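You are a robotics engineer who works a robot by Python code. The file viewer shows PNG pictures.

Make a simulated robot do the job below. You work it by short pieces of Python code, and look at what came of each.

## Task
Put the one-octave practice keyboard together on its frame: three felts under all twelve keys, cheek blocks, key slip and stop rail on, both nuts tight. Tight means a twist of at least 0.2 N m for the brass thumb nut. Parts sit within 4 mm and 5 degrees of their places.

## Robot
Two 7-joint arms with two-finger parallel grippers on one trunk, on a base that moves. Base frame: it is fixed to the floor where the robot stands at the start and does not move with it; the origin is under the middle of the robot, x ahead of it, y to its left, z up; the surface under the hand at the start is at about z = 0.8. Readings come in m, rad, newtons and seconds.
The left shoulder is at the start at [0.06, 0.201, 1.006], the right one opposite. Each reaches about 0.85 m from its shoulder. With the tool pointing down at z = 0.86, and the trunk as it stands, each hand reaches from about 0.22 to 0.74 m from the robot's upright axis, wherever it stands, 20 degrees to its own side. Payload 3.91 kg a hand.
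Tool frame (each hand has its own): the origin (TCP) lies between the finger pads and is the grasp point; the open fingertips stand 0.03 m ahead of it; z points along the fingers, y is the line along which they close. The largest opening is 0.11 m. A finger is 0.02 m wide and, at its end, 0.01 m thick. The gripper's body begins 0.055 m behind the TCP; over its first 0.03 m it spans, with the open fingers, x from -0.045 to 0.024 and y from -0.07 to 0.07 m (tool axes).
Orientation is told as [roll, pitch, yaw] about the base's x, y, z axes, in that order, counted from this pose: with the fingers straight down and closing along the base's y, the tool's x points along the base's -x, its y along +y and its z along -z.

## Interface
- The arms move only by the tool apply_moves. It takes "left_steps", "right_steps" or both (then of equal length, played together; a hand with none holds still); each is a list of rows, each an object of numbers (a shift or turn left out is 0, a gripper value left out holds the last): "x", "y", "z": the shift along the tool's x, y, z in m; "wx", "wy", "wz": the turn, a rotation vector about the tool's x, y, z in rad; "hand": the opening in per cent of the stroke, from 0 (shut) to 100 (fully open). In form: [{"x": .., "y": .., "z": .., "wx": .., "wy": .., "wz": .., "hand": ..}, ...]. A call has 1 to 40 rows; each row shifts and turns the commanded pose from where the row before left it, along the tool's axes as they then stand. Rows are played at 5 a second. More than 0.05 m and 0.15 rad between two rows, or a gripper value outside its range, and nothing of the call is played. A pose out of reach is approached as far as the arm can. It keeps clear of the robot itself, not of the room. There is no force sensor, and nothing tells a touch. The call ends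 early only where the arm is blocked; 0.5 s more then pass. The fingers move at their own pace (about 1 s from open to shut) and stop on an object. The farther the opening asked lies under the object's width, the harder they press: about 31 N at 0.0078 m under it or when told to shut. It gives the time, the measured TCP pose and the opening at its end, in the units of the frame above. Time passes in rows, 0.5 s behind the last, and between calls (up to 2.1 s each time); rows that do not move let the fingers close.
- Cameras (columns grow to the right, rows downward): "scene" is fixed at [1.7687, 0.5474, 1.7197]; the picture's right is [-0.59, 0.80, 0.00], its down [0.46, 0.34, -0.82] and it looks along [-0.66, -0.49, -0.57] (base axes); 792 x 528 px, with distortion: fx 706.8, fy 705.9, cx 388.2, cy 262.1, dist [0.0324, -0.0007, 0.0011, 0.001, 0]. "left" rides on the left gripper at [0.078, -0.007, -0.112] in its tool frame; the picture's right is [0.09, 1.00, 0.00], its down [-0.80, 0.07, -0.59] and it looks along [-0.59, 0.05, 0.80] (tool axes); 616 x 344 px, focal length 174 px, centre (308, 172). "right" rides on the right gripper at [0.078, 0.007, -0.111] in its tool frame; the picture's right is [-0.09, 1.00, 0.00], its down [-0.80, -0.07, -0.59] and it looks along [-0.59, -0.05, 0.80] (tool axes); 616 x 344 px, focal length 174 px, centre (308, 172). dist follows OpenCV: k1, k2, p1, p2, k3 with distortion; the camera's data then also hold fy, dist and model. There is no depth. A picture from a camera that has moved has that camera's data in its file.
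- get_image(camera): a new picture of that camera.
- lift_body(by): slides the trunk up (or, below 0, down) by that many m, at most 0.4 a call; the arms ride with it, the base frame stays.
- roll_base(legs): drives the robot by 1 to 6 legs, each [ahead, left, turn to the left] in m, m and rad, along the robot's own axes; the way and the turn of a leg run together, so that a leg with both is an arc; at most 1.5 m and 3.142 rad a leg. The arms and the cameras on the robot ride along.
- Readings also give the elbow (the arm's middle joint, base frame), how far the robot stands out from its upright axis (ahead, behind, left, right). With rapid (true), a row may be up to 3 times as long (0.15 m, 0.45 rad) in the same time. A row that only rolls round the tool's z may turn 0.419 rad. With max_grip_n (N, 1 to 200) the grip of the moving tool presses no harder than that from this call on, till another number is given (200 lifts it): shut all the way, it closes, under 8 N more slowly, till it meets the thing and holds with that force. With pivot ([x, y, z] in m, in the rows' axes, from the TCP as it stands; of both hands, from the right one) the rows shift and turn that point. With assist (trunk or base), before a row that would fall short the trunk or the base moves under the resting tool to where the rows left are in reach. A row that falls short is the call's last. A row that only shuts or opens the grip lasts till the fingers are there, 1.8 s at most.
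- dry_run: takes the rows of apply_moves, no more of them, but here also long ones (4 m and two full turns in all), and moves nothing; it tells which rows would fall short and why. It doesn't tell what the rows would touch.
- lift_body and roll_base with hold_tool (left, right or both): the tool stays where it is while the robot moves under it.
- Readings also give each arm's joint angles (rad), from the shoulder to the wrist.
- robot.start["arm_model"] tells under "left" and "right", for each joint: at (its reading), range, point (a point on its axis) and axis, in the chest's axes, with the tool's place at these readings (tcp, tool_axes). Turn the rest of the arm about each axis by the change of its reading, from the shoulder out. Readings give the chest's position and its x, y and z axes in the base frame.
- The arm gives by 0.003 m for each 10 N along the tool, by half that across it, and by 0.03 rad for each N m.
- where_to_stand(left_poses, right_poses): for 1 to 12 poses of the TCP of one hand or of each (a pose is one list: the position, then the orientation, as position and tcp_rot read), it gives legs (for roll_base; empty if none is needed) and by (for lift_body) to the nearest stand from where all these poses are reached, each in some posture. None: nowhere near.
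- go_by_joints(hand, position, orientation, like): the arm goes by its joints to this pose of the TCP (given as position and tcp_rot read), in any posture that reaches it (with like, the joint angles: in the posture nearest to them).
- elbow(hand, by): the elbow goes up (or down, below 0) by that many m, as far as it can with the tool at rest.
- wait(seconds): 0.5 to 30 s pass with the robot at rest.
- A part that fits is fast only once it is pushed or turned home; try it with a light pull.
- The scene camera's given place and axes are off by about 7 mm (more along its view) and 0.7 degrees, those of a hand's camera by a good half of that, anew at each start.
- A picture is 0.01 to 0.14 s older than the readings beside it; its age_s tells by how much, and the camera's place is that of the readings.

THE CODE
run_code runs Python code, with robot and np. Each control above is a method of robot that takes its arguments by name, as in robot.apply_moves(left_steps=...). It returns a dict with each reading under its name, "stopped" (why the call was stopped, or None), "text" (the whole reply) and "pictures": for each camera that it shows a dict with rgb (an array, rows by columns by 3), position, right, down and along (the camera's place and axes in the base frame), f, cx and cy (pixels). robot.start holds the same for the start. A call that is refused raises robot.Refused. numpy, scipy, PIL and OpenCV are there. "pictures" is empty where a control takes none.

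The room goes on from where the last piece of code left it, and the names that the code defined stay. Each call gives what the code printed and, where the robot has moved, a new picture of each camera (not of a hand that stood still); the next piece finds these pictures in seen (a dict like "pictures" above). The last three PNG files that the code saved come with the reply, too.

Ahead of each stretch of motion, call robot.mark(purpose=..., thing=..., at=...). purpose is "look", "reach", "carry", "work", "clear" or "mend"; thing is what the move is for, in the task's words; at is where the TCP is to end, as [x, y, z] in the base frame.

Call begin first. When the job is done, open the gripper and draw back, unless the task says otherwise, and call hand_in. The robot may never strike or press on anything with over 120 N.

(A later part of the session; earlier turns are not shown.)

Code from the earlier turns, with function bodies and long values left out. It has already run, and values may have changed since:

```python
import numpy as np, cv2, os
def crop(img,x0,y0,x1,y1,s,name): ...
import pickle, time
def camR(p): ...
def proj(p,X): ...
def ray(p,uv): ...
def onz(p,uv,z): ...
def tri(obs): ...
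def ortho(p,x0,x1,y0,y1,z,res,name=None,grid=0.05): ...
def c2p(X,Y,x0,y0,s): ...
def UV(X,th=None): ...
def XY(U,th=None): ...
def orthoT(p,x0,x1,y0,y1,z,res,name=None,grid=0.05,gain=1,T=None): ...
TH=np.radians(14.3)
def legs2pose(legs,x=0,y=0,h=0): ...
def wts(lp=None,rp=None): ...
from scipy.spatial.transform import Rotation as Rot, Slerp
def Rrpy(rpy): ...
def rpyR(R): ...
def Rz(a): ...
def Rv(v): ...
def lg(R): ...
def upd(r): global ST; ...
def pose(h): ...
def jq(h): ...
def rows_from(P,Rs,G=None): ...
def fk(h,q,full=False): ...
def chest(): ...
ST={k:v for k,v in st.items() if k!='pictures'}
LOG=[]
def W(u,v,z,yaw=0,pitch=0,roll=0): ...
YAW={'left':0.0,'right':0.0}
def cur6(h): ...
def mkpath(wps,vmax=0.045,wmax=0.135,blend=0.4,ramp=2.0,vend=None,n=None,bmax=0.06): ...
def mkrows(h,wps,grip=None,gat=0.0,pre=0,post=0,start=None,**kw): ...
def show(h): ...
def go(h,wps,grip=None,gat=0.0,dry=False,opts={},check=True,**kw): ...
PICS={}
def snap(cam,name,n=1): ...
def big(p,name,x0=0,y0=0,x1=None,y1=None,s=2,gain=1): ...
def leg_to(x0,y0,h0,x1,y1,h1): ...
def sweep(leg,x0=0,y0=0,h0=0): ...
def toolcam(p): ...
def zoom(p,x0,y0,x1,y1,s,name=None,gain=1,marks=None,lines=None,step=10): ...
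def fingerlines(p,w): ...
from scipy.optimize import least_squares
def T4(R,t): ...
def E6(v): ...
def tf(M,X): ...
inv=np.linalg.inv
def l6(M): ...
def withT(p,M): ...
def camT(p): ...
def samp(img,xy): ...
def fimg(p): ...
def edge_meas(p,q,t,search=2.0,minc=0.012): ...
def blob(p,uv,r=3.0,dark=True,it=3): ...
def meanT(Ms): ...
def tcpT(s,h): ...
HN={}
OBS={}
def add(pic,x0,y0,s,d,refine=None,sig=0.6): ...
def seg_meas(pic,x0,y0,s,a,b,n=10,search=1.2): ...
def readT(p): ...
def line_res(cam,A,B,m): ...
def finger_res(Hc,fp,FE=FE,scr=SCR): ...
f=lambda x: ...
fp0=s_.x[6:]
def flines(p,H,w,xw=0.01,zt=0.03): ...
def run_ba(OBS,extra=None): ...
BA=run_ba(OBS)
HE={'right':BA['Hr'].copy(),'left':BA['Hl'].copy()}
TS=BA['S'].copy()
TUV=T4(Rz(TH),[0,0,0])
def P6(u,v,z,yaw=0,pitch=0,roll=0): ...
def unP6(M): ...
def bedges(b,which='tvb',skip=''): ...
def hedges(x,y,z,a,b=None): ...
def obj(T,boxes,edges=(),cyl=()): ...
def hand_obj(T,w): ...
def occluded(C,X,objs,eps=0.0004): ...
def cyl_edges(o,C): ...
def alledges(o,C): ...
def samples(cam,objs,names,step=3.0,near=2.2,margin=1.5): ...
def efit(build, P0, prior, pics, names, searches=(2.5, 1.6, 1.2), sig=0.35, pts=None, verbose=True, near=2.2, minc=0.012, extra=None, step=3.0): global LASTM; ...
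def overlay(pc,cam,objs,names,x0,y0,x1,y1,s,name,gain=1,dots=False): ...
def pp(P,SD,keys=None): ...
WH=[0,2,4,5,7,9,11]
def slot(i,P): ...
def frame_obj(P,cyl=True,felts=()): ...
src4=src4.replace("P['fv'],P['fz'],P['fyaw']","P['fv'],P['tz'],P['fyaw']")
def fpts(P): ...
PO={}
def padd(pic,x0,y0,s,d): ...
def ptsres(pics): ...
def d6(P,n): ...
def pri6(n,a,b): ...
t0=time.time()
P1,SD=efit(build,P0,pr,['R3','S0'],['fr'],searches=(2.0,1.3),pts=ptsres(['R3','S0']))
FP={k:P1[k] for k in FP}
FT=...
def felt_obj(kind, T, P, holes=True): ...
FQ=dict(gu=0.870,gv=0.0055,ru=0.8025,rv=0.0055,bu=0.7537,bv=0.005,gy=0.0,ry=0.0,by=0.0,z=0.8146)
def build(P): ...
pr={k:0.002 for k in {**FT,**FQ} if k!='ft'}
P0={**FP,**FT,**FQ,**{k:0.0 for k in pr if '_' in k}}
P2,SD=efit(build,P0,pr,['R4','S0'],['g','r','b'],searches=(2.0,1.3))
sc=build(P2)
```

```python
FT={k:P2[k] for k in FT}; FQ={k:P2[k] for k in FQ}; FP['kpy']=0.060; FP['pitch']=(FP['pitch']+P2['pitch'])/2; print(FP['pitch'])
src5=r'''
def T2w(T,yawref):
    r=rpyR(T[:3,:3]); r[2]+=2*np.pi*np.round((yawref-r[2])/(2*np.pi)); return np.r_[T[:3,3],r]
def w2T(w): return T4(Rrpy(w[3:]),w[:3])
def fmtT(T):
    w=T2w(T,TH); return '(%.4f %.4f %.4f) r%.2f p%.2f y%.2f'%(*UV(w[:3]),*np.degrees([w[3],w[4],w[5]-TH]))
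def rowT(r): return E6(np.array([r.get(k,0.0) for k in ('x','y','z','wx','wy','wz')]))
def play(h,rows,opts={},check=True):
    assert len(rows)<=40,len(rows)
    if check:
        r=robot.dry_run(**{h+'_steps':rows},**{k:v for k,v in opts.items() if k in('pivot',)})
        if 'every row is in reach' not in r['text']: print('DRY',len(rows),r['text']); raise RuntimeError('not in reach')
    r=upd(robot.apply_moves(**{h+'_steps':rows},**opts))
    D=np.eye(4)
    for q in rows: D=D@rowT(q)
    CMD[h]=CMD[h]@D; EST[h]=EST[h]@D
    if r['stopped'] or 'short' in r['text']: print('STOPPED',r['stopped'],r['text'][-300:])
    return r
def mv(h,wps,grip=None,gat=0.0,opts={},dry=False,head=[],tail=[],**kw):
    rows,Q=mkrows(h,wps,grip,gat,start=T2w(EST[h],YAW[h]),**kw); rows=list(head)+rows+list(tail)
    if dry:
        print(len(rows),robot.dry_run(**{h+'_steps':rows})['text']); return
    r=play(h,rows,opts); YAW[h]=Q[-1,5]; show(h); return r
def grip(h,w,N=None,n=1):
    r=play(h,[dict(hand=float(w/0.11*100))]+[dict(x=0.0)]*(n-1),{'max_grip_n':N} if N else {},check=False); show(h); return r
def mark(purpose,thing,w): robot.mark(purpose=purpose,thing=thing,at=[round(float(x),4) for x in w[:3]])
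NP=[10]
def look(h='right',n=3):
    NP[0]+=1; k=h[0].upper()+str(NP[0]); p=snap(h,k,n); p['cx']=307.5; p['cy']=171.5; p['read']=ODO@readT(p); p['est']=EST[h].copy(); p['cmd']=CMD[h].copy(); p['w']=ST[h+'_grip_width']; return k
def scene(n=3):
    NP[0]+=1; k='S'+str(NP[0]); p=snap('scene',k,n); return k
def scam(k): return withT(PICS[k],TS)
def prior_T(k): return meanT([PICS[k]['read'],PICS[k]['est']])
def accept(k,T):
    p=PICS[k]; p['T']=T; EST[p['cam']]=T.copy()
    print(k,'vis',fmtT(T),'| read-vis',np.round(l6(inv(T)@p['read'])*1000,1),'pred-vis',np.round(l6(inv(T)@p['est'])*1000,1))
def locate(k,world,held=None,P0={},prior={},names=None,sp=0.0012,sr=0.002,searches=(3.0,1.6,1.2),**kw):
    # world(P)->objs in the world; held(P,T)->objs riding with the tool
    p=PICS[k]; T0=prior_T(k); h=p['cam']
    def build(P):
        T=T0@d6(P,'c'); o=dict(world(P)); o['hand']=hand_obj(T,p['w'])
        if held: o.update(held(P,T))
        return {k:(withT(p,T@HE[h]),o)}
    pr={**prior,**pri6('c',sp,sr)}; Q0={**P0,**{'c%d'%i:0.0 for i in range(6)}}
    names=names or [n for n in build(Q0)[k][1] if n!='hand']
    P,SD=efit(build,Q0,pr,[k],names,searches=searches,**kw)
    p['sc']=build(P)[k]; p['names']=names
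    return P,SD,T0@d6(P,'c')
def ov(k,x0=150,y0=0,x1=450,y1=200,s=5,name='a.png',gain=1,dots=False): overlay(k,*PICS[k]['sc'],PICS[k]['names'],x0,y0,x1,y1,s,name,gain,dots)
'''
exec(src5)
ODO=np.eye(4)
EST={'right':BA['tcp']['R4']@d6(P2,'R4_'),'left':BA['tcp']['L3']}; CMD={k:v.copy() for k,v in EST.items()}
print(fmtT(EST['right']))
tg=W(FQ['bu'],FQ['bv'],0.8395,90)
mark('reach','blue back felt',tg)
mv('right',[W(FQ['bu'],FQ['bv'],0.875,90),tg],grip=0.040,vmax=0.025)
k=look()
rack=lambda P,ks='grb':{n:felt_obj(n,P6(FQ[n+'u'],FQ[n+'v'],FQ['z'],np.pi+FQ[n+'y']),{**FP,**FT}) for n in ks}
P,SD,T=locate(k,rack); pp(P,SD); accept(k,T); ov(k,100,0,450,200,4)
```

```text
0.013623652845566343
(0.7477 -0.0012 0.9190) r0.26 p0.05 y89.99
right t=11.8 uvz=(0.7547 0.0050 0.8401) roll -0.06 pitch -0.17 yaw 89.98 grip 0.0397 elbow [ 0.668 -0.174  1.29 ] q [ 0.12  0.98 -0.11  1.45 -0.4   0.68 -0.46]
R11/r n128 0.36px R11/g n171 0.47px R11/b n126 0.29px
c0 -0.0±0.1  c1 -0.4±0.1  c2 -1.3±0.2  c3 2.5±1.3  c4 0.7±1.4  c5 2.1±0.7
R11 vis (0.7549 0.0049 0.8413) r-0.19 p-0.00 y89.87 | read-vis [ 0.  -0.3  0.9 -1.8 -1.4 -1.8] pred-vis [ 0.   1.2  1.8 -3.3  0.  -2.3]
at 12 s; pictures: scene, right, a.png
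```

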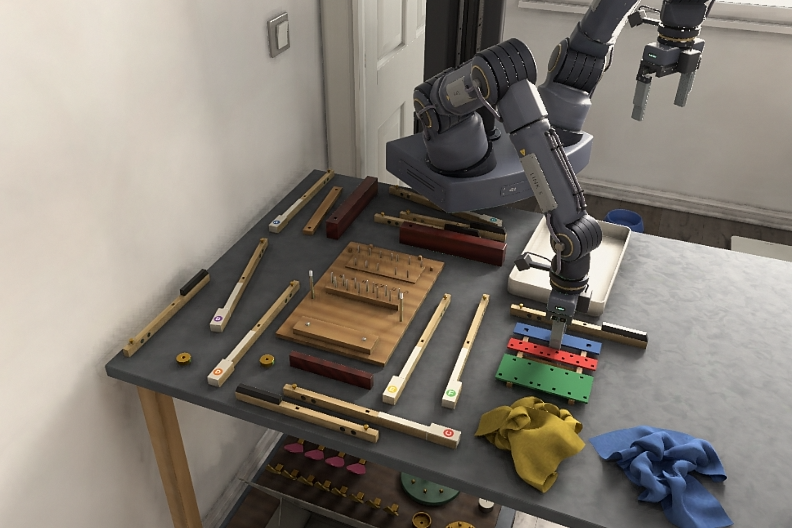

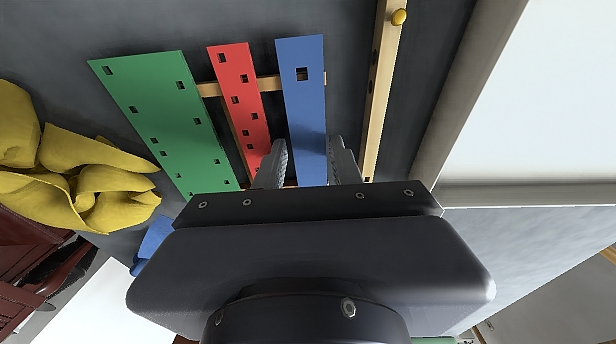

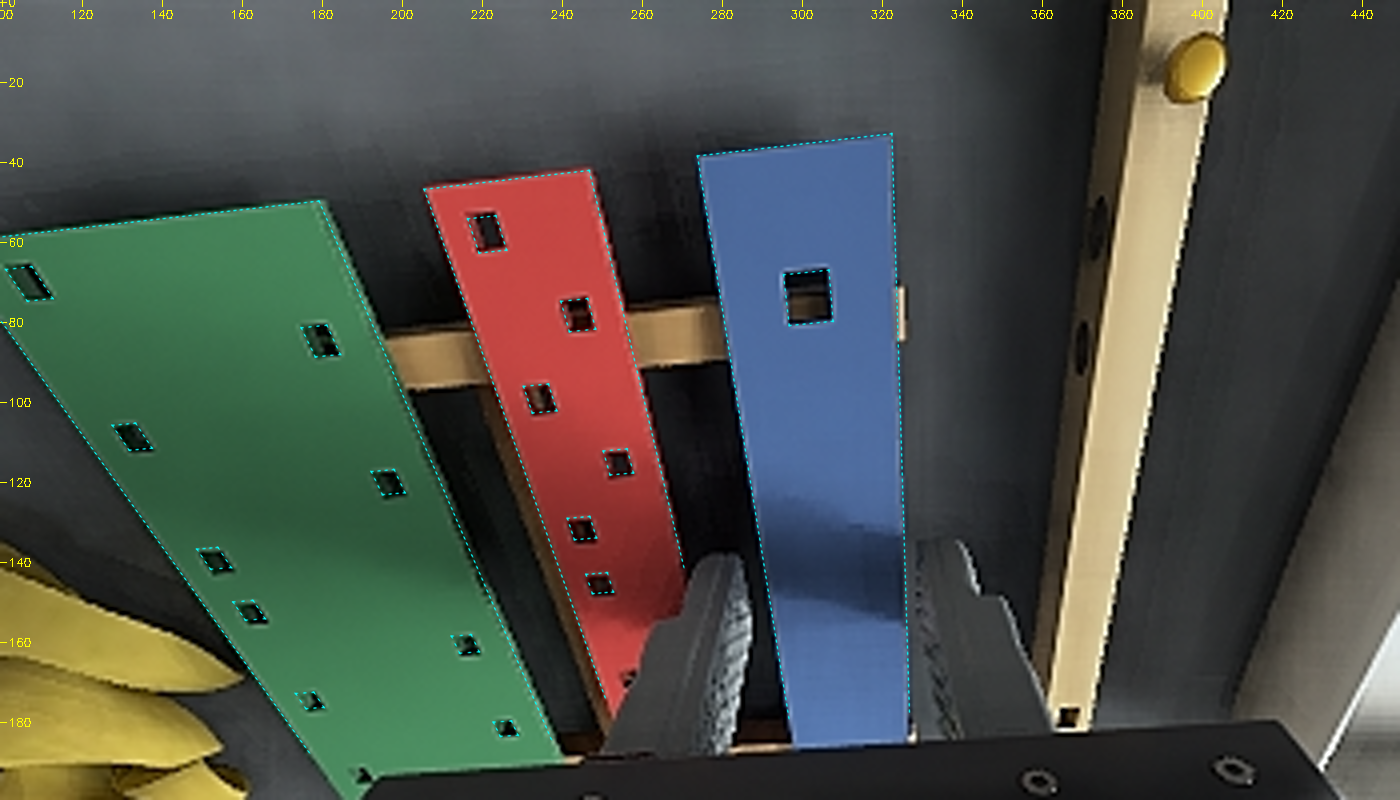

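```python
mv('right',[W(FQ['bu'],FQ['bv'],0.840,90)],n=1,ramp=0.01,tail=[dict(hand=0.0)],opts={'max_grip_n':12})
k=look()
P,SD,T=locate(k,lambda P:rack(P,'gr'),held=lambda P,T:{'b':felt_obj('b',P6(P['u'],P['v'],P['z'],np.pi+P['y']),{**FP,**FT})},P0=dict(u=FQ['bu'],v=FQ['bv'],z=FQ['z'],y=0),prior=dict(u=0.002,v=0.001,z=0.0003,y=0.01)); pp(P,SD); accept(k,T); ov(k,100,0,450,200,4)
HT=inv(T)@PICS[k]['sc'][1]['b']['T']; print(np.round(HT,4))
```

```text
right t=13.1 uvz=(0.7551 0.0057 0.8391) roll 0.06 pitch -0.06 yaw 89.98 grip 0.0314 elbow [ 0.665 -0.176  1.29 ] q [ 0.12  0.98 -0.11  1.45 -0.4   0.68 -0.46]
R12/r n141 0.34px R12/g n166 0.47px R12/b n103 0.30px
u 754.4±0.2  v 5.0±0.1  z 814.5±0.3  y -3.0±3.2  c0 0.1±0.1  c1 -0.2±0.1  c2 0.8±0.2  c3 3.3±1.4  c4 0.4±1.4  c5 3.1±0.9
R12 vis (0.7546 0.0047 0.8389) r-0.16 p0.01 y89.81 | read-vis [ 0.1 -0.3 -0.4 -3.9 -0.6 -2.9] pred-vis [-0.2  0.8 -1.1 -2.7 -0.3 -3.4]
[[ 4.00e-04  1.00e+00  3.00e-04 -3.00e-04]
 [ 1.00e+00 -4.00e-04 -2.70e-03  2.00e-04]
 [-2.70e-03  3.00e-04 -1.00e+00  2.44e-02]
 [ 0.00e+00  0.00e+00  0.00e+00  1.00e+00]]
at 13 s; pictures: scene, right, a.png
```

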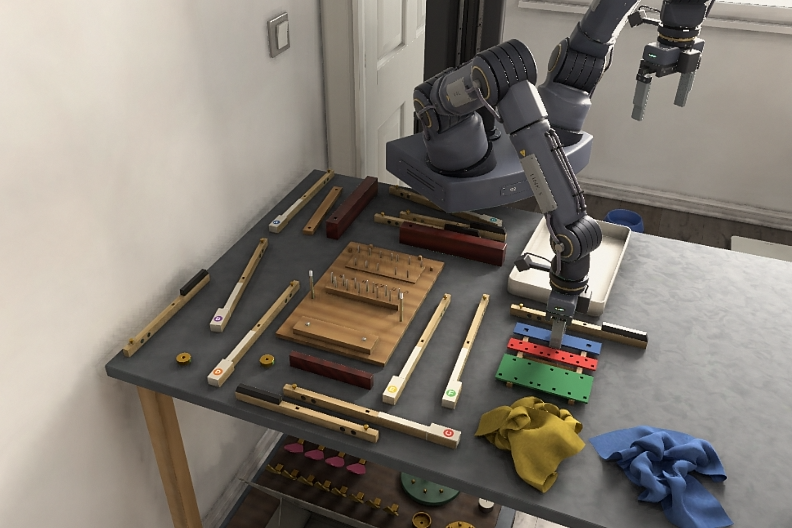

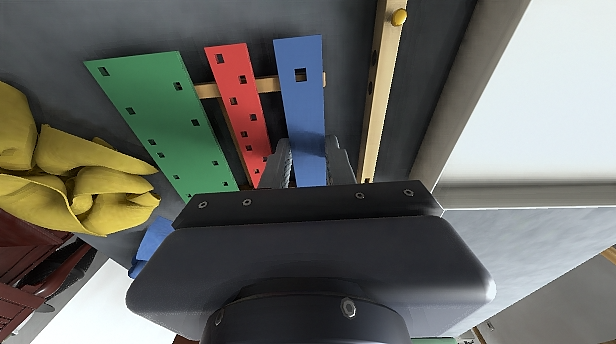

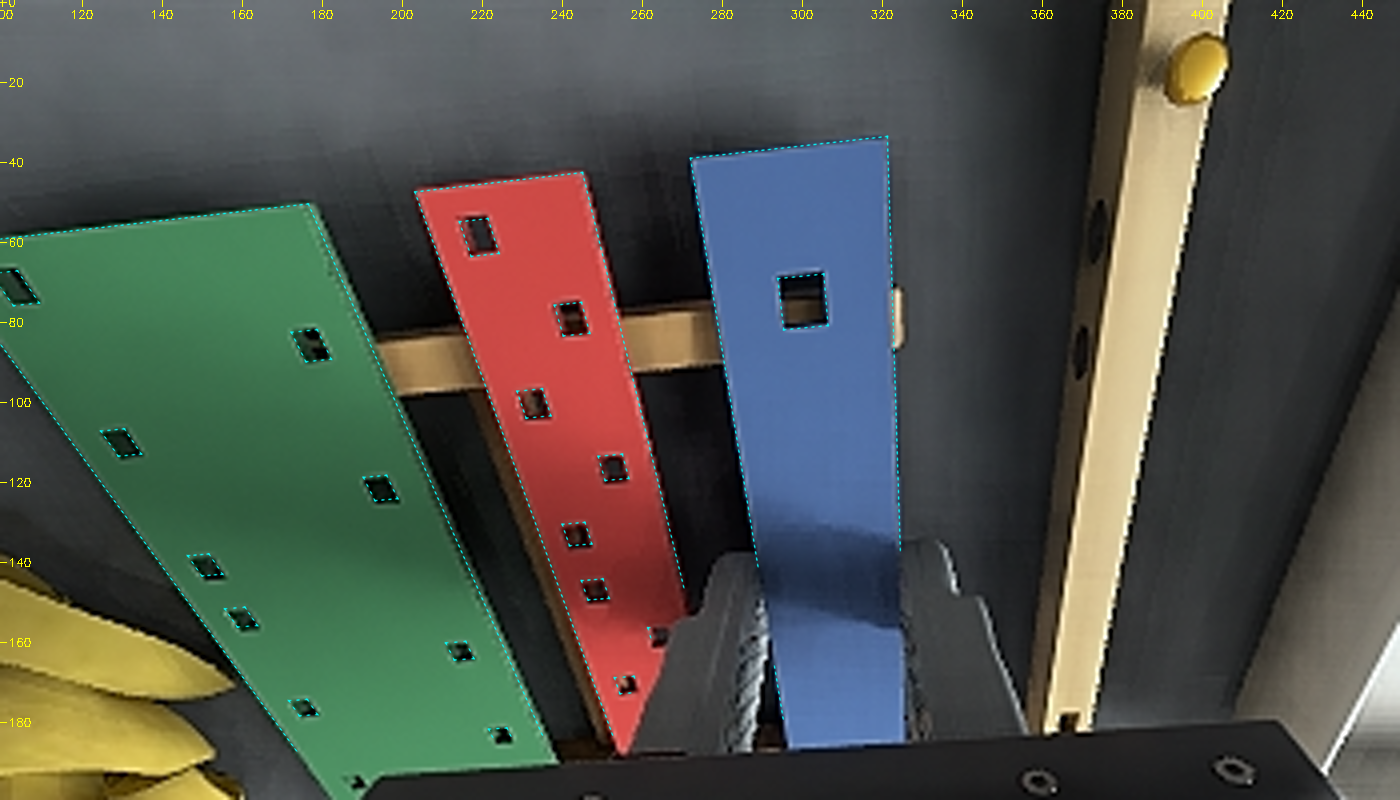

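```python
def FT4(): return P6(FP['fu'],FP['fv'],FP['tz'],FP['fyaw'])
def goal(HT,x,y,z,yawref,yaw=0,pitch=0,roll=0):
    # TCP waypoint that puts the held part's origin at frame coordinates (x,y,z)
    return T2w(FT4()@T4(Rot.from_euler('xyz',[roll,pitch,yaw]).as_matrix(),[x,y,z])@inv(HT),TH+np.radians(yawref))
def up(w,dz): w=w.copy(); w[2]+=dz; return w
def here(h='right'): return T2w(EST[h],YAW[h])
g=goal(HT,FP['kpx'],0,FP['kz']+0.003,-90); print(fmtT(w2T(g)))
mark('carry','blue back felt',up(g,0.003))
mv('right',[up(here(),0.06),W(0.84,-0.2,0.95,0),up(g,0.085),up(g,0.022)],post=2)
k=look(); ks=scene()
def heldfelt(kind): return lambda P,T:{kind:felt_obj(kind,T@HT@d6(P,'h'),{**FP,**FT})}
H0={'h%d'%i:0.0 for i in range(6)}
P,SD,T=locate(k,lambda P:{'fr':frame_obj(FP)},held=heldfelt('b'),P0=H0,prior=pri6('h',0.0005,0.004)); pp(P,SD); accept(k,T); ov(k,60,0,616,220,3)
```

```text
(0.9135 -0.3910 0.8518) r-0.16 p0.01 y-89.64
right t=19.2 uvz=(0.9186 -0.3881 0.8728) roll -0.06 pitch -0.06 yaw -89.19 grip 0.0313 elbow [ 0.713 -0.306  1.298] q [ 0.61  0.78 -0.71  1.44  0.46  0.78  1.17]
R13/fr n454 0.31px R13/b n72 0.28px
h0 -0.2±0.1  h1 0.2±0.1  h2 -0.8±0.4  h3 -3.6±3.8  h4 0.1±4.0  h5 0.7±2.3  c0 2.3±0.1  c1 1.3±0.1  c2 0.5±0.3  c3 0.5±1.0  c4 -0.4±1.1  c5 -3.6±0.7
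R13 vis (0.9173 -0.3875 0.8728) r-0.14 p-0.04 y-89.22 | read-vis [-1.1  1.2 -0.1 -1.3 -0.2 -0.2] pred-vis [-3.5 -3.8 -1.   0.3  1.   7.3]
at 19 s; pictures: scene, right, a.png
```

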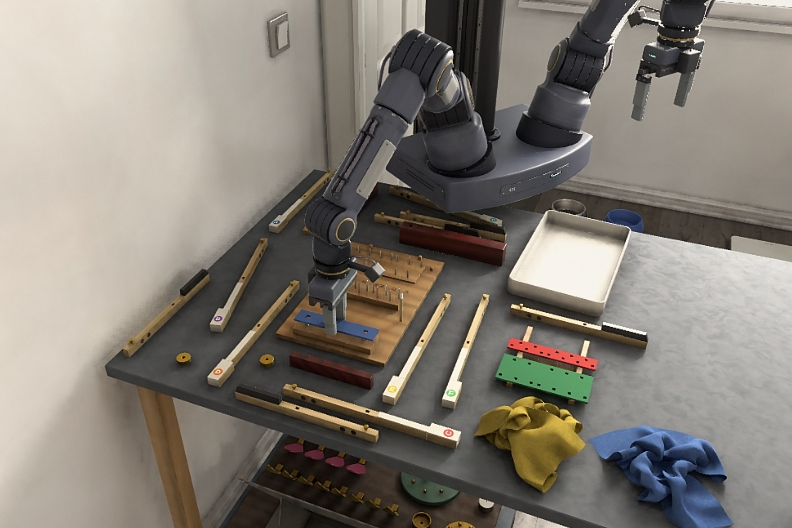

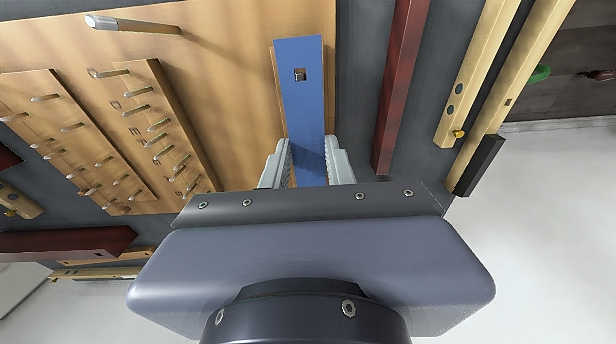

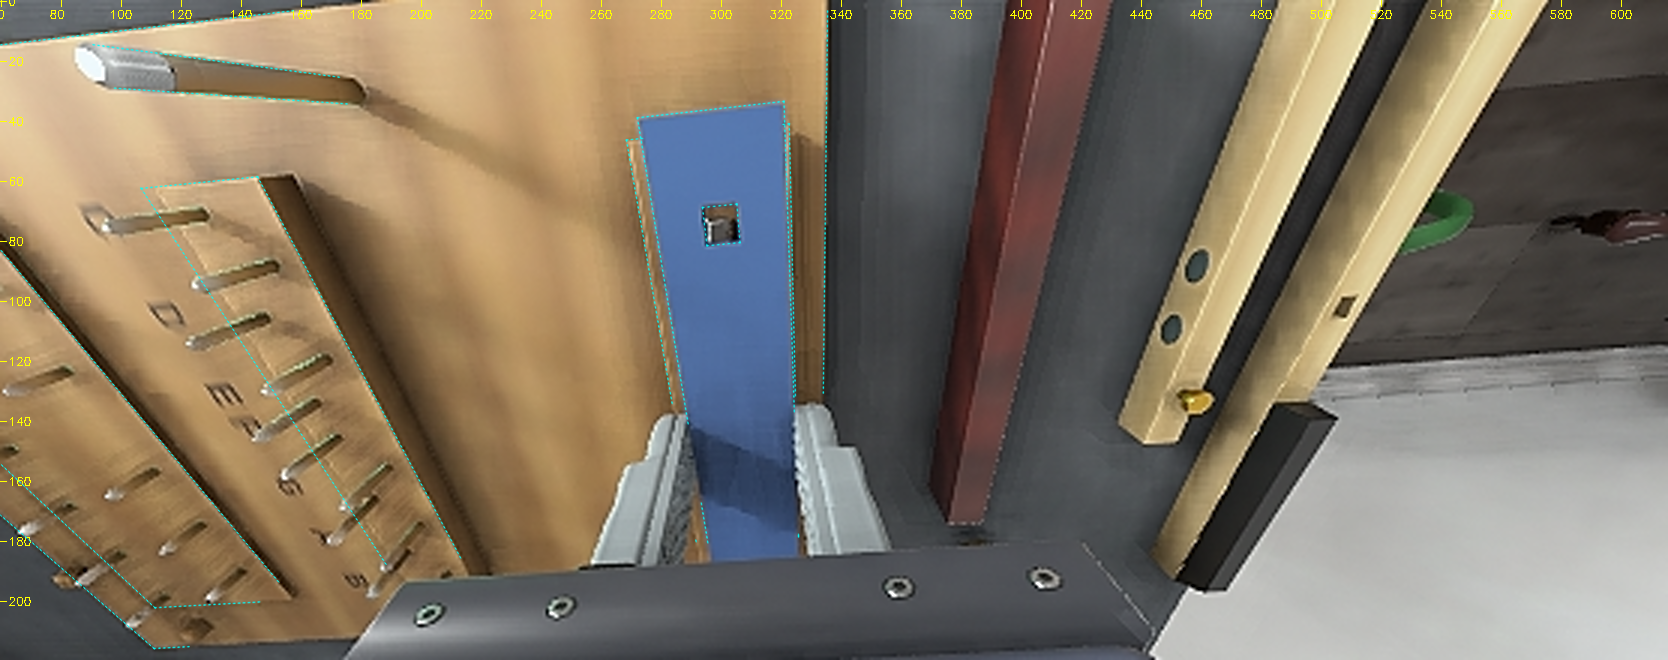

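```python
k13=k
def fov(k,cam,P,x0,y0,x1,y1,s,name,gain=1,sel=None):
    D=fpts(P); q=proj(cam,tf(P6(P['fu'],P['fv'],P['tz'],P['fyaw']),[v for n,v in D.items() if sel is None or n[:2] in sel])); return zoom(PICS[k],x0,y0,x1,y1,s,name,gain,marks=q)
fov(k,PICS[k]['sc'][0],FP,0,0,240,220,6,'a.png')
zoom(PICS[k],270,55,330,100,16,'b.png',1.3,marks=proj(PICS[k]['sc'][0],tf(FT4(),[fpts(FP)['kpL']])))
for kk in ['R11','R12','R13']: print(kk,np.round(l6(PICS[kk]['T']@inv(PICS[kk]['cmd']))[3:]*1000,1),np.round((PICS[kk]['T'][:3,3]-PICS[kk]['cmd'][:3,3])*1000,1))
```

```text
R11 [ 0.8 -3.2 -2.3] [1.1 0.3 1.8]
R12 [ 1.3 -5.9 -5.7] [2.  0.3 0.7]
R13 [ 0.4 -6.4  1.6] [2.6 3.2 0.7]
at 19 s; pictures: a.png, b.png
```

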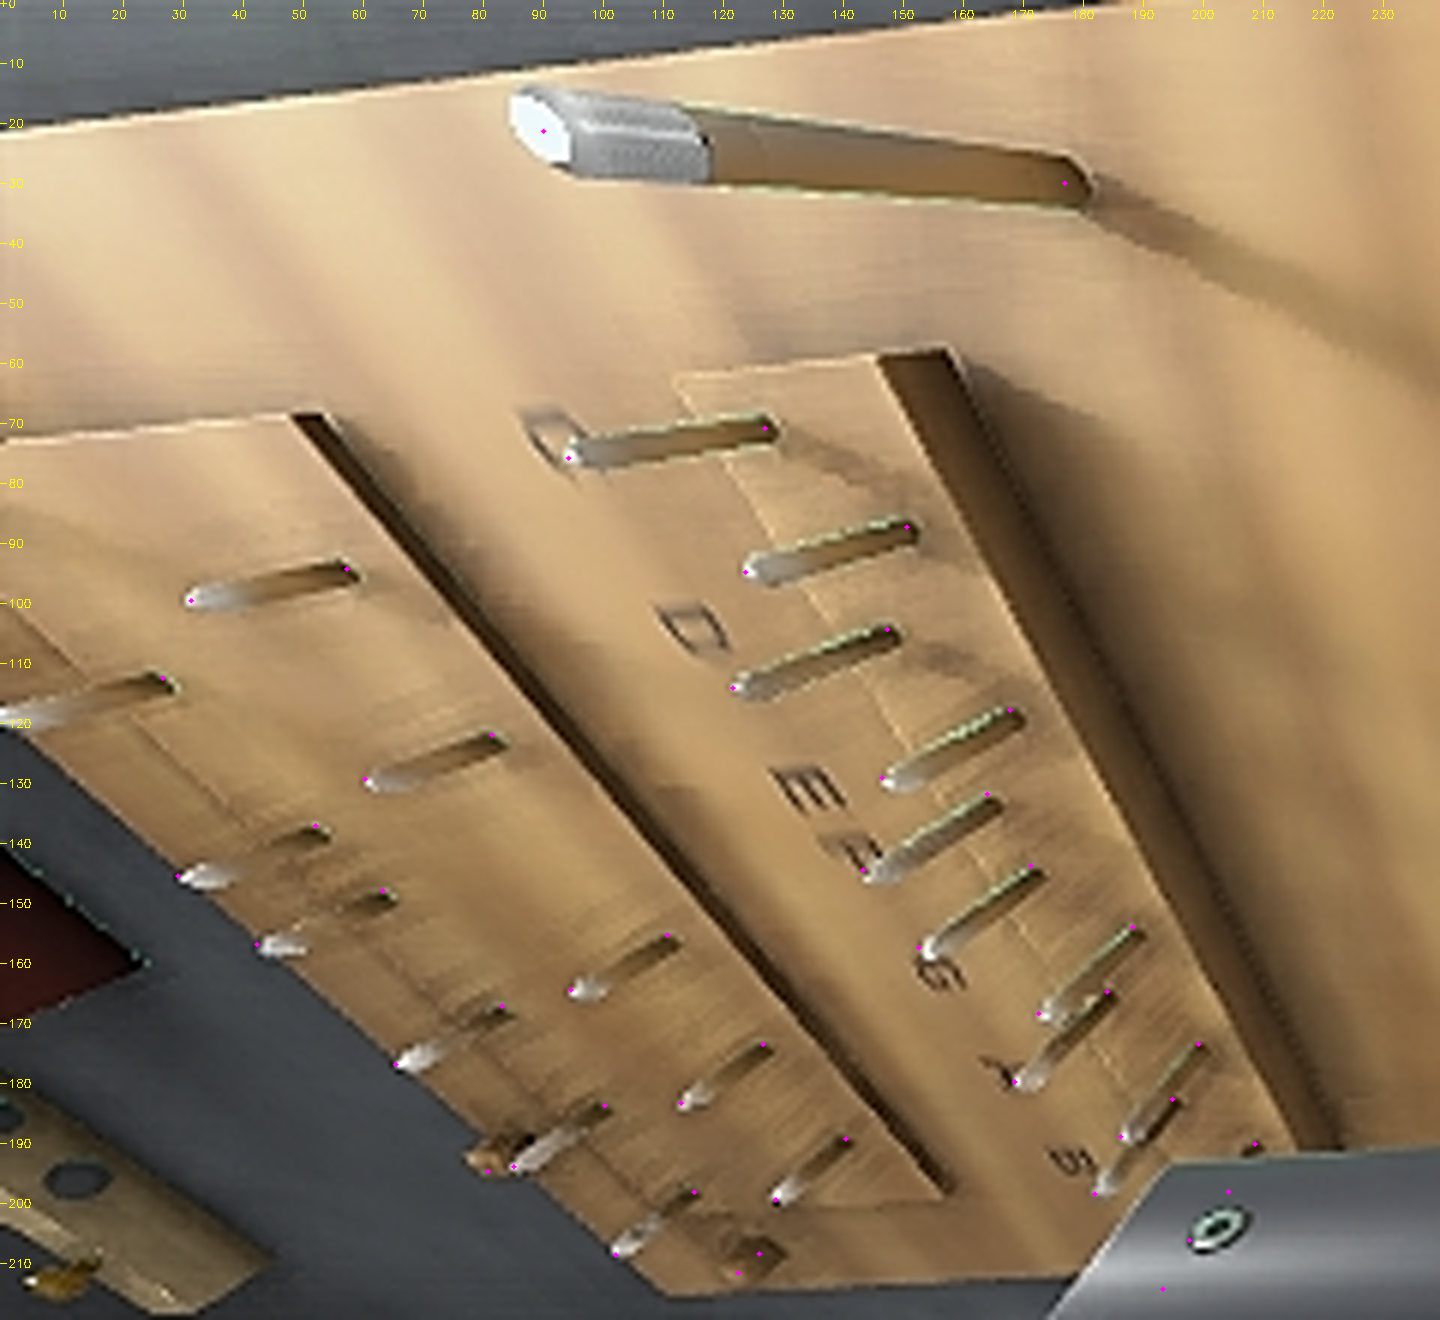

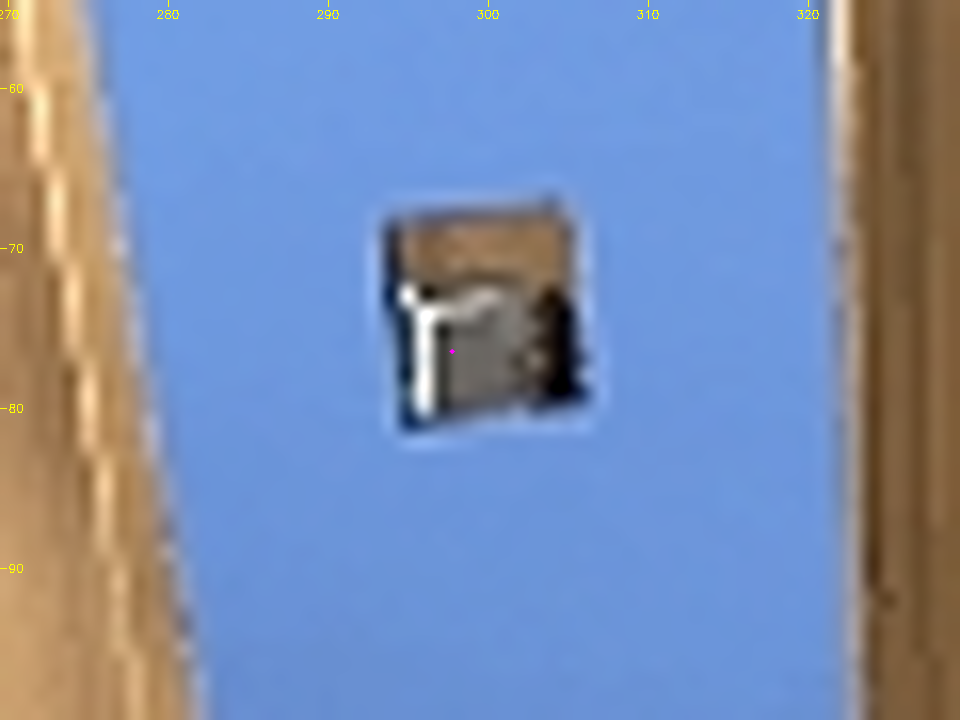

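```python
FP.update(pr=0.0016,kps=0.006,mx0=-0.0075,kpx=0.146); FP.pop('fz_',None)
def frame_obj(P,felts=(),keys=(),pins=True,pegs=True):
    b=(P['bx0'],P['bx1'],-P['bw'],P['bw'],0,P['bt'])
    rs=[(P[k+'x0'],P[k+'x1'],-P['rw'],P['rw'],P['bt'],P[k+'z']) for k in 'fmk']
    E=bedges(b,'tb')
    for k,r in zip('fmk',rs):
        if k not in felts: E+=bedges(r,'t')
    C=[(P['sx'],s*P['sy'],P['bt']+0.004,P['sz']-0.014,P['sr']) for s in (-1,1)]
    if pins:
        for i in range(12):
            if i in keys: continue
            w=i in WH; y=slot(i,P)
            C.append((P['pbw'] if w else P['pbb'],y,P['mz']+0.004,P['pbz']-0.004,P['pr'])); C.append((P['pfw'] if w else P['pfb'],y,P['fz']+0.004,P['pfz']-0.004,P['pr']))
    if pegs:
        for s in (-1,1): E+=hedges(P['kpx'],s*P['kpy'],P['kpz'],P['kps'])
    return obj(P6(P['fu'],P['fv'],P['tz'],P['fyaw']),[b]+rs,E,C)
padd(k13,0,0,6,dict(bt0=(568,456),bt1=(748,572),bt2=(736,690),bt3=(885,781),bt4=(867,876),bt5=(925,951),bt6=(1042,1015),bt7=(1018,1082),ft1=(190,601),ft3=(369,782),ft4=(183,878),ft5=(262,946),ft7=(398,1063),ft6=(574,992),ft8=(684,1101),ft10=(779,1197),ft11=(617,1250),stL=(541,130)))
def build(P):
    fr=frame_obj(P); T=BA['tcp']['R3']@d6(P,'R3_'); T2=PICS[k13]['read']@d6(P,'A_')
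    return {'R3':(withT(PICS['R3'],T@HE['right']),{'fr':fr,'hand':hand_obj(T,0.11)}),'S0':(withT(PICS['S0'],TS@d6(P,'S_')),{'fr':fr}),
            k13:(withT(PICS[k13],T2@HE['right']),{'fr':fr,'hand':hand_obj(T2,0.0313),'b':felt_obj('b',T2@HT,{**FP,**FT})})}
pr={k:0.002 for k in FP if k not in('bx0',)}; pr.update(fyaw=0.01,pitch=0.0001,tz=0.0005,pr=0.0003,**pri6('R3_',0.0004,0.001),**pri6('S_',0.0005,0.0003),**pri6('A_',0.001,0.002))
P0={**FP,**{k:0.0 for k in pr if k not in FP}}
d=l6(inv(PICS[k13]['read'])@PICS[k13]['T']); P0.update({'A_%d'%i:d[i] for i in range(6)})
t0=time.time(); P1,SD=efit(build,P0,pr,['R3','S0',k13],['fr'],searches=(1.6,1.2),pts=ptsres(['R3','S0',k13])); print(time.time()-t0); pp(P1,SD)
sc=build(P1); overlay(k13,*sc[k13],['fr','b'],0,0,340,220,5,'a.png')
```

```text
R3/fr n393 0.30px S0/fr n329 0.32px R13/fr n639 0.34px
17.029135942459106
fu 768.9±0.5  fv -392.6±0.4  fz 13.6±0.5  fyaw 6.6±0.8  bx1 176.8±0.4  bw 114.8±0.1  bt 9.8±0.5  rw 82.2±0.1  fx0 -147.0±0.3  fx1 -75.7±0.3  mx0 -6.3±0.3  mx1 23.4±0.3  mz 23.9±0.5  kx0 124.1±0.3  kx1 165.5±0.4  kz 24.1±0.5  sx 50.8±0.3  sy 98.7±0.1  sz 79.5±0.5  sr 2.8±0.1  pitch 13.6±0.0  tz 800.2±0.4  pbw 3.1±0.3  pbb 15.4±0.3  pfw -135.0±0.3  pfb -87.0±0.3  pbz 51.6±0.5  pfz 32.8±0.5  pfzb 32.9±0.5  kpx 145.3±0.6  kpy 60.1±0.5  kpz 27.4±0.8  cdx -137.2±0.8  cdz 18.3±1.9  sdx -167.9±0.9  sdy 60.1±0.7  sdz 19.3±1.2  pr 1.5±0.0  kps 5.4±1.0  R3_0 0.0±0.4  R3_1 -0.2±0.4  R3_2 0.0±0.3  R3_3 -0.5±0.9  R3_4 1.5±0.9  R3_5 0.5±0.8  S_0 -0.2±0.4  S_1 0.1±0.4  S_2 -0.1±0.5  S_3 -0.1±0.2  S_4 -0.1±0.2  S_5 -0.0±0.3  A_0 1.3±0.4  A_1 -1.6±0.4  A_2 0.5±0.5  A_3 1.6±1.2  A_4 -2.5±1.1  A_5 0.3±0.9
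at 19 s; pictures: a.png
```

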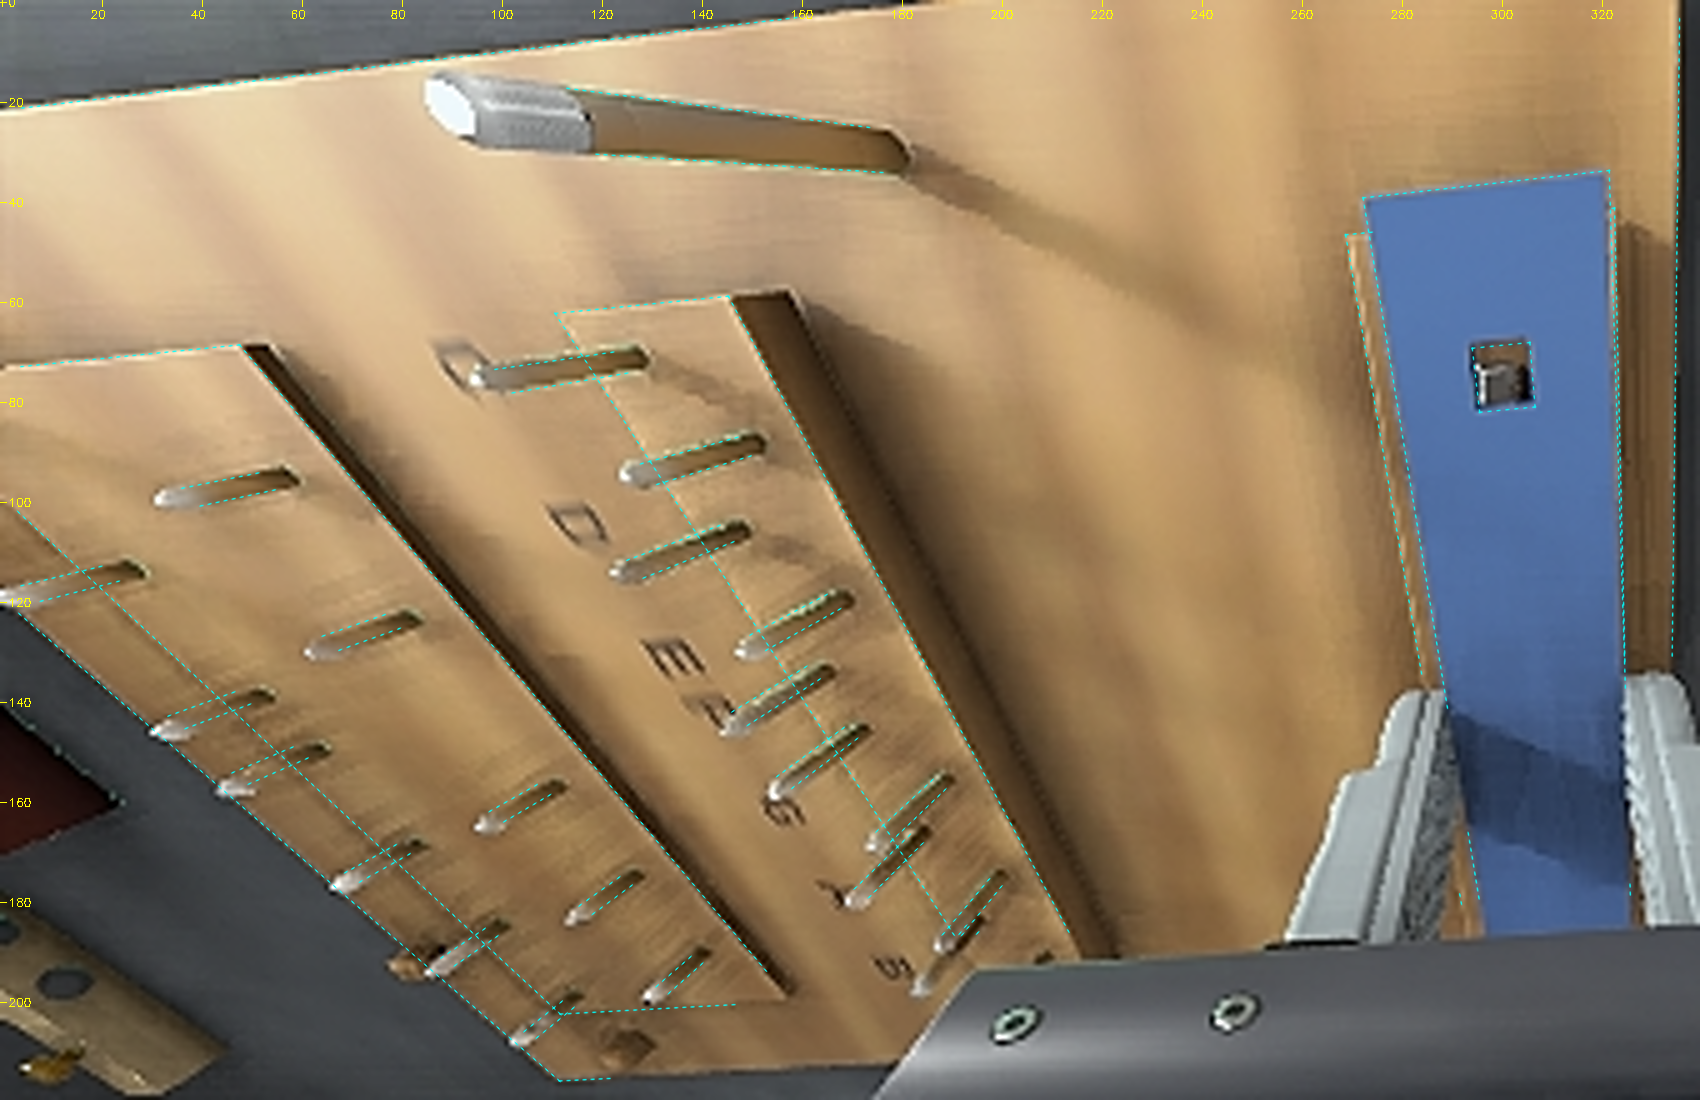

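```python
FP={k:P1[k] for k in FP}; T=PICS[k13]['read']@d6(P1,'A_'); accept(k13,T)
cam=sc[k13][0]; print(tf(inv(FT4()),onz(cam,[[299.5,76.7],[296,76.7],[303,76.7],[299.5,72.3]],FP['tz']+FP['kpz'])))
P,SD,T=locate(k13,lambda P:{'fr':frame_obj(FP)},held=heldfelt('b'),P0=H0,prior=pri6('h',0.0005,0.003),searches=(3,1.5,1.2)); pp(P,SD); accept(k13,T); HT=HT@d6(P,'h')
g=goal(HT,0.1455,0,FP['kz']+0.003+0.0035,-90); print(fmtT(w2T(g)))
mv('right',[up(g,0.010),g],vmax=0.008,post=3)
k=look()
P,SD,T=locate(k,lambda P:{'fr':frame_obj(FP)},held=heldfelt('b'),P0=H0,prior=pri6('h',0.0003,0.003)); pp(P,SD); accept(k,T)
def rel(k,n): 
    A=inv(FT4())@PICS[k]['sc'][1][n]['T']; e=Rot.from_matrix(A[:3,:3]).as_euler('xyz'); print(n,'in frame: xyz mm',np.round(A[:3,3]*1000,2),'rpy mrad',np.round(e*1000,1)); return A
rel(k,'b'); ov(k,230,10,370,200,6)
```

```text
R13 vis (0.9169 -0.3873 0.8723) r-0.16 p-0.19 y-89.23 | read-vis [-1.3  1.6 -0.5 -1.6  2.5 -0.3] pred-vis [-3.6 -3.4 -1.5 -0.   3.7  7.2]
[[0.14581959 0.06020694 0.02743103]
 [0.1429397  0.06043454 0.02743103]
 [0.14869886 0.05997939 0.02743103]
 [0.14615944 0.06336481 0.02743103]]
R13/fr n614 0.40px R13/b n72 0.27px
h0 -0.2±0.1  h1 0.2±0.1  h2 -0.8±0.4  h3 -2.0±2.9  h4 0.0±3.0  h5 0.7±2.1  c0 2.5±0.1  c1 0.6±0.1  c2 1.2±0.3  c3 0.7±1.0  c4 -3.5±1.0  c5 -3.6±0.4
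R13 vis (0.9166 -0.3872 0.8721) r-0.15 p-0.22 y-89.22 | read-vis [-1.4  1.9 -0.7 -1.5  2.9 -0.1] pred-vis [-3.7 -3.1 -1.6  0.1  4.1  7.4]
(0.9145 -0.3915 0.8560) r-0.15 p0.13 y-89.69
right t=20.9 uvz=(0.9135 -0.3938 0.8566) roll -0.29 pitch 0.40 yaw -89.64 grip 0.0313 elbow [ 0.721 -0.31   1.293] q [ 0.64  0.81 -0.69  1.44  0.48  0.75  1.15]
R15/fr n619 0.42px R15/b n103 0.19px
h0 -0.1±0.1  h1 0.0±0.1  h2 -0.1±0.3  h3 -0.7±2.9  h4 -0.0±3.0  h5 0.1±2.1  c0 1.4±0.1  c1 -1.2±0.1  c2 0.0±0.2  c3 2.0±0.9  c4 -1.7±1.0  c5 -0.9±0.4
R15 vis (0.9130 -0.3911 0.8563) r-0.34 p0.17 y-89.62 | read-vis [-2.4  0.9 -0.4 -0.6  4.2  0.5] pred-vis [-0.5  1.5  0.3 -3.3 -0.8  1.2]
b in frame: xyz mm [143.79   0.5   30.8 ] rpy mrad [0.1 3.3 1.4]
at 21 s; pictures: scene, right, a.png
```

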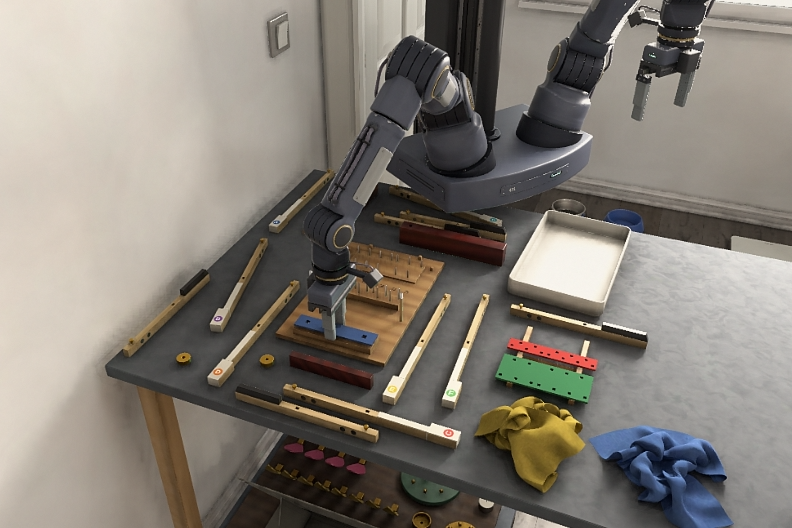

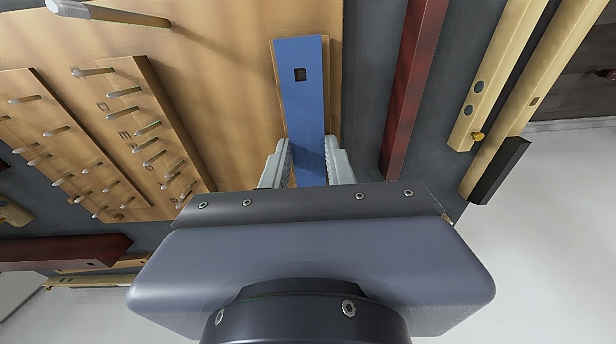

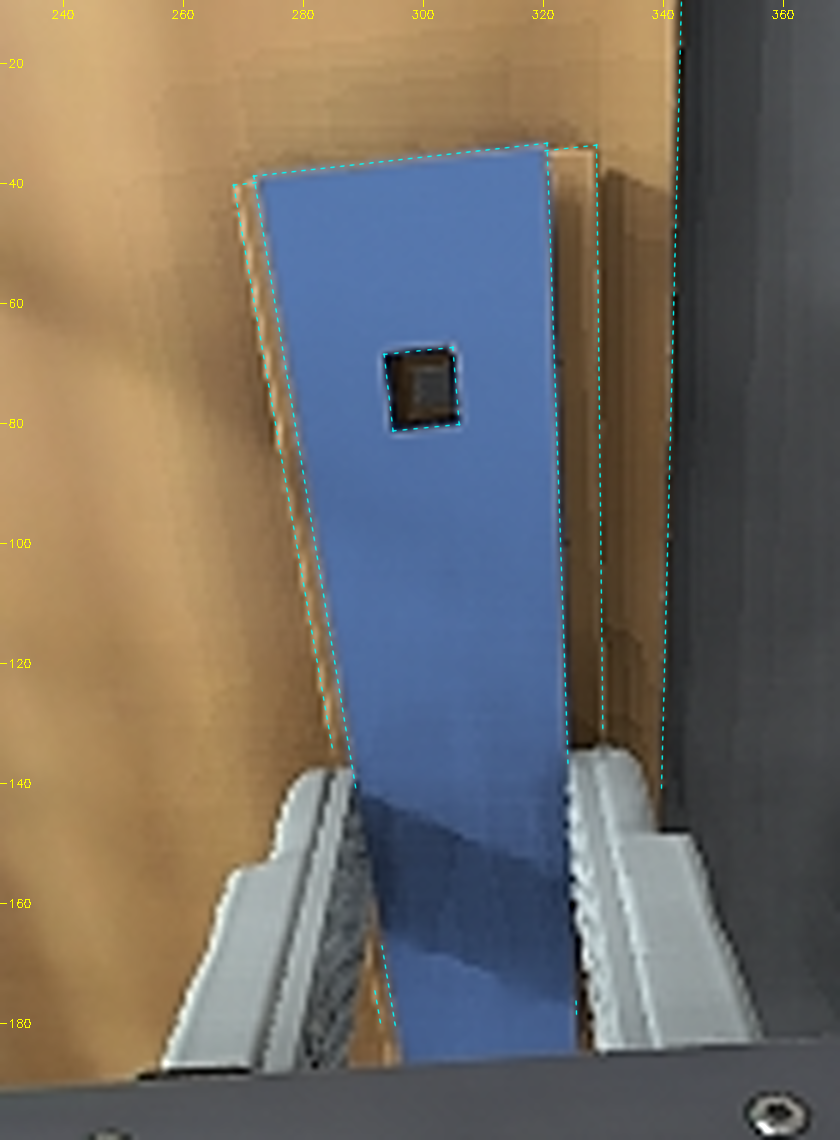

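```python
k15=k
k=look()
P,SD,T=locate(k,lambda P:{'fr':frame_obj(FP)},held=heldfelt('b'),P0=H0,prior=pri6('h',0.0003,0.003)); accept(k,T); rel(k,'b')
print(PICS[k]['position'],PICS[k15]['position'],PICS[k]['age_s'],PICS[k15]['age_s'])
for s in LOG[-5:]: print(s['t'],s['right_joint angles'],s['right_position'],s['chest position'])
```

```text
R16/fr n617 0.42px R16/b n103 0.20px
R16 vis (0.9130 -0.3911 0.8561) r-0.37 p0.20 y-89.61 | read-vis [-2.4  0.9 -0.5 -1.1  3.7  0.7] pred-vis [-0.   0.  -0.1 -0.5 -0.4  0.2]
b in frame: xyz mm [143.77   0.53  30.65] rpy mrad [0.6 3.8 1.5]
[ 0.9708 -0.0785  0.9689] [ 0.9708 -0.0785  0.9689] 0.137 0.137
10.3 [0.073, 0.799, -0.094, 1.518, -0.384, 0.817, -0.469] [0.7243, 0.1845, 0.9189] [0.2942, -0.2195, 1.1231]
11.8 [0.12, 0.981, -0.113, 1.454, -0.403, 0.682, -0.464] [0.7301, 0.1913, 0.8401] [0.2943, -0.2194, 1.1231]
13.1 [0.12, 0.984, -0.113, 1.454, -0.401, 0.682, -0.464] [0.7303, 0.192, 0.8391] [0.2941, -0.2197, 1.1232]
19.2 [0.609, 0.784, -0.712, 1.435, 0.459, 0.777, 1.168] [0.986, -0.1492, 0.8728] [0.294, -0.221, 1.1233]
20.9 [0.642, 0.81, -0.688, 1.436, 0.482, 0.752, 1.147] [0.9825, -0.156, 0.8566] [0.2941, -0.221, 1.1233]
at 21 s; pictures: none, as the robot has not moved
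```

```python
def nudge(dx=0,dy=0,dz=0,dyaw=0,post=2,h='right',opts={},n=1,tail=[]):
    # small shift in the frame's axes, about the TCP
    T=EST[h]; R=FT4()[:3,:3]; d=T[:3,:3].T@R@np.array([dx,dy,dz]); w=T[:3,:3].T@np.array([0,0,dyaw])
    rows=[dict(x=d[0]/n,y=d[1]/n,z=d[2]/n,wx=w[0]/n,wy=w[1]/n,wz=w[2]/n)]*n+[dict(x=0.0)]*post+list(tail)
    r=play(h,[{a:float(b) for a,b in q.items()} for q in rows],opts,check=False); YAW[h]+=dyaw; show(h); return r
nudge(0.0018,-0.0004,-0.0005)
k=look()
P,SD,T=locate(k,lambda P:{'fr':frame_obj(FP)},held=heldfelt('b'),P0=H0,prior=pri6('h',0.0003,0.003)); accept(k,T); rel(k,'b'); zoom(PICS[k],270,55,330,100,12,'a.png',1.8)
```

```text
right t=21.6 uvz=(0.9161 -0.3933 0.8559) roll -0.29 pitch 0.40 yaw -89.64 grip 0.0313 elbow [ 0.721 -0.309  1.29 ] q [ 0.65  0.81 -0.69  1.43  0.48  0.76  1.15]
R17/fr n637 0.43px R17/b n104 0.21px
R17 vis (0.9145 -0.3918 0.8558) r-0.42 p0.18 y-89.65 | read-vis [-1.8  1.3 -0.4 -1.8  3.5 -0. ] pred-vis [ 0.4  0.3  0.2 -0.7  0.3 -0.8]
b in frame: xyz mm [145.25  -0.16  30.41] rpy mrad [0.9 4.5 0.8]
at 22 s; pictures: scene, a.png
```

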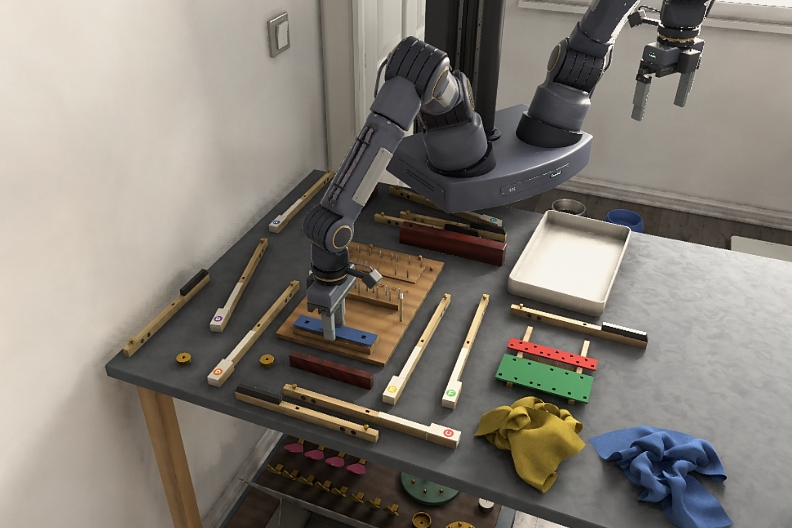

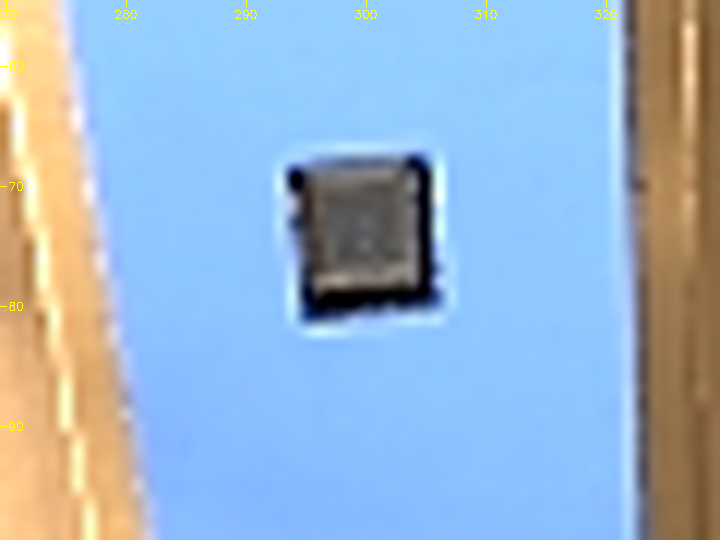

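```python
mark('clear','blue back felt',here())
grip('right',0.038,n=2)
k=look()
def freefelt(kind,z0,x0): return lambda P:{'fr':frame_obj(FP),kind:felt_obj(kind,FT4()@T4(Rot.from_euler('xyz',[P['ro'],P['pi'],P['ya']]).as_matrix(),[x0+P['x'],P['y'],z0+P['z']]),{**FP,**FT})}
F0=dict(x=0,y=0,z=0,ro=0,pi=0,ya=0); Fpr=dict(x=0.001,y=0.001,z=0.003,ro=0.02,pi=0.02,ya=0.01)
P,SD,T=locate(k,freefelt('b',FP['kz']+0.003,0.1455),P0=F0,prior=Fpr); pp(P,SD); accept(k,T); rel(k,'b'); ov(k,230,10,370,200,6)
ks=scene(); zoom(PICS[ks],280,290,400,370,10,'b.png')
```

```text
right t=23.1 uvz=(0.9166 -0.3933 0.8559) roll -0.29 pitch 0.40 yaw -89.64 grip 0.0382 elbow [ 0.721 -0.309  1.29 ] q [ 0.65  0.81 -0.69  1.43  0.48  0.76  1.15]
R18/fr n640 0.41px R18/b n115 0.17px
x -0.4±0.2  y 0.1±0.1  z -0.6±1.0  ro -2.0±14.8  pi -2.8±19.6  ya -1.9±2.7  c0 1.1±0.1  c1 -0.4±0.1  c2 0.3±0.2  c3 -3.2±0.9  c4 -0.3±1.0  c5 0.1±0.3
R18 vis (0.9149 -0.3916 0.8557) r-0.18 p0.27 y-89.66 | read-vis [-2.   1.2 -0.5  2.1  2.2 -0.1] pred-vis [-0.2 -0.5 -0.1  4.2 -1.6 -0.2]
b in frame: xyz mm [1.4507e+02 1.1000e-01 2.6490e+01] rpy mrad [-2.  -2.8 -1.9]
at 23 s; pictures: scene, right, a.png, b.png
```

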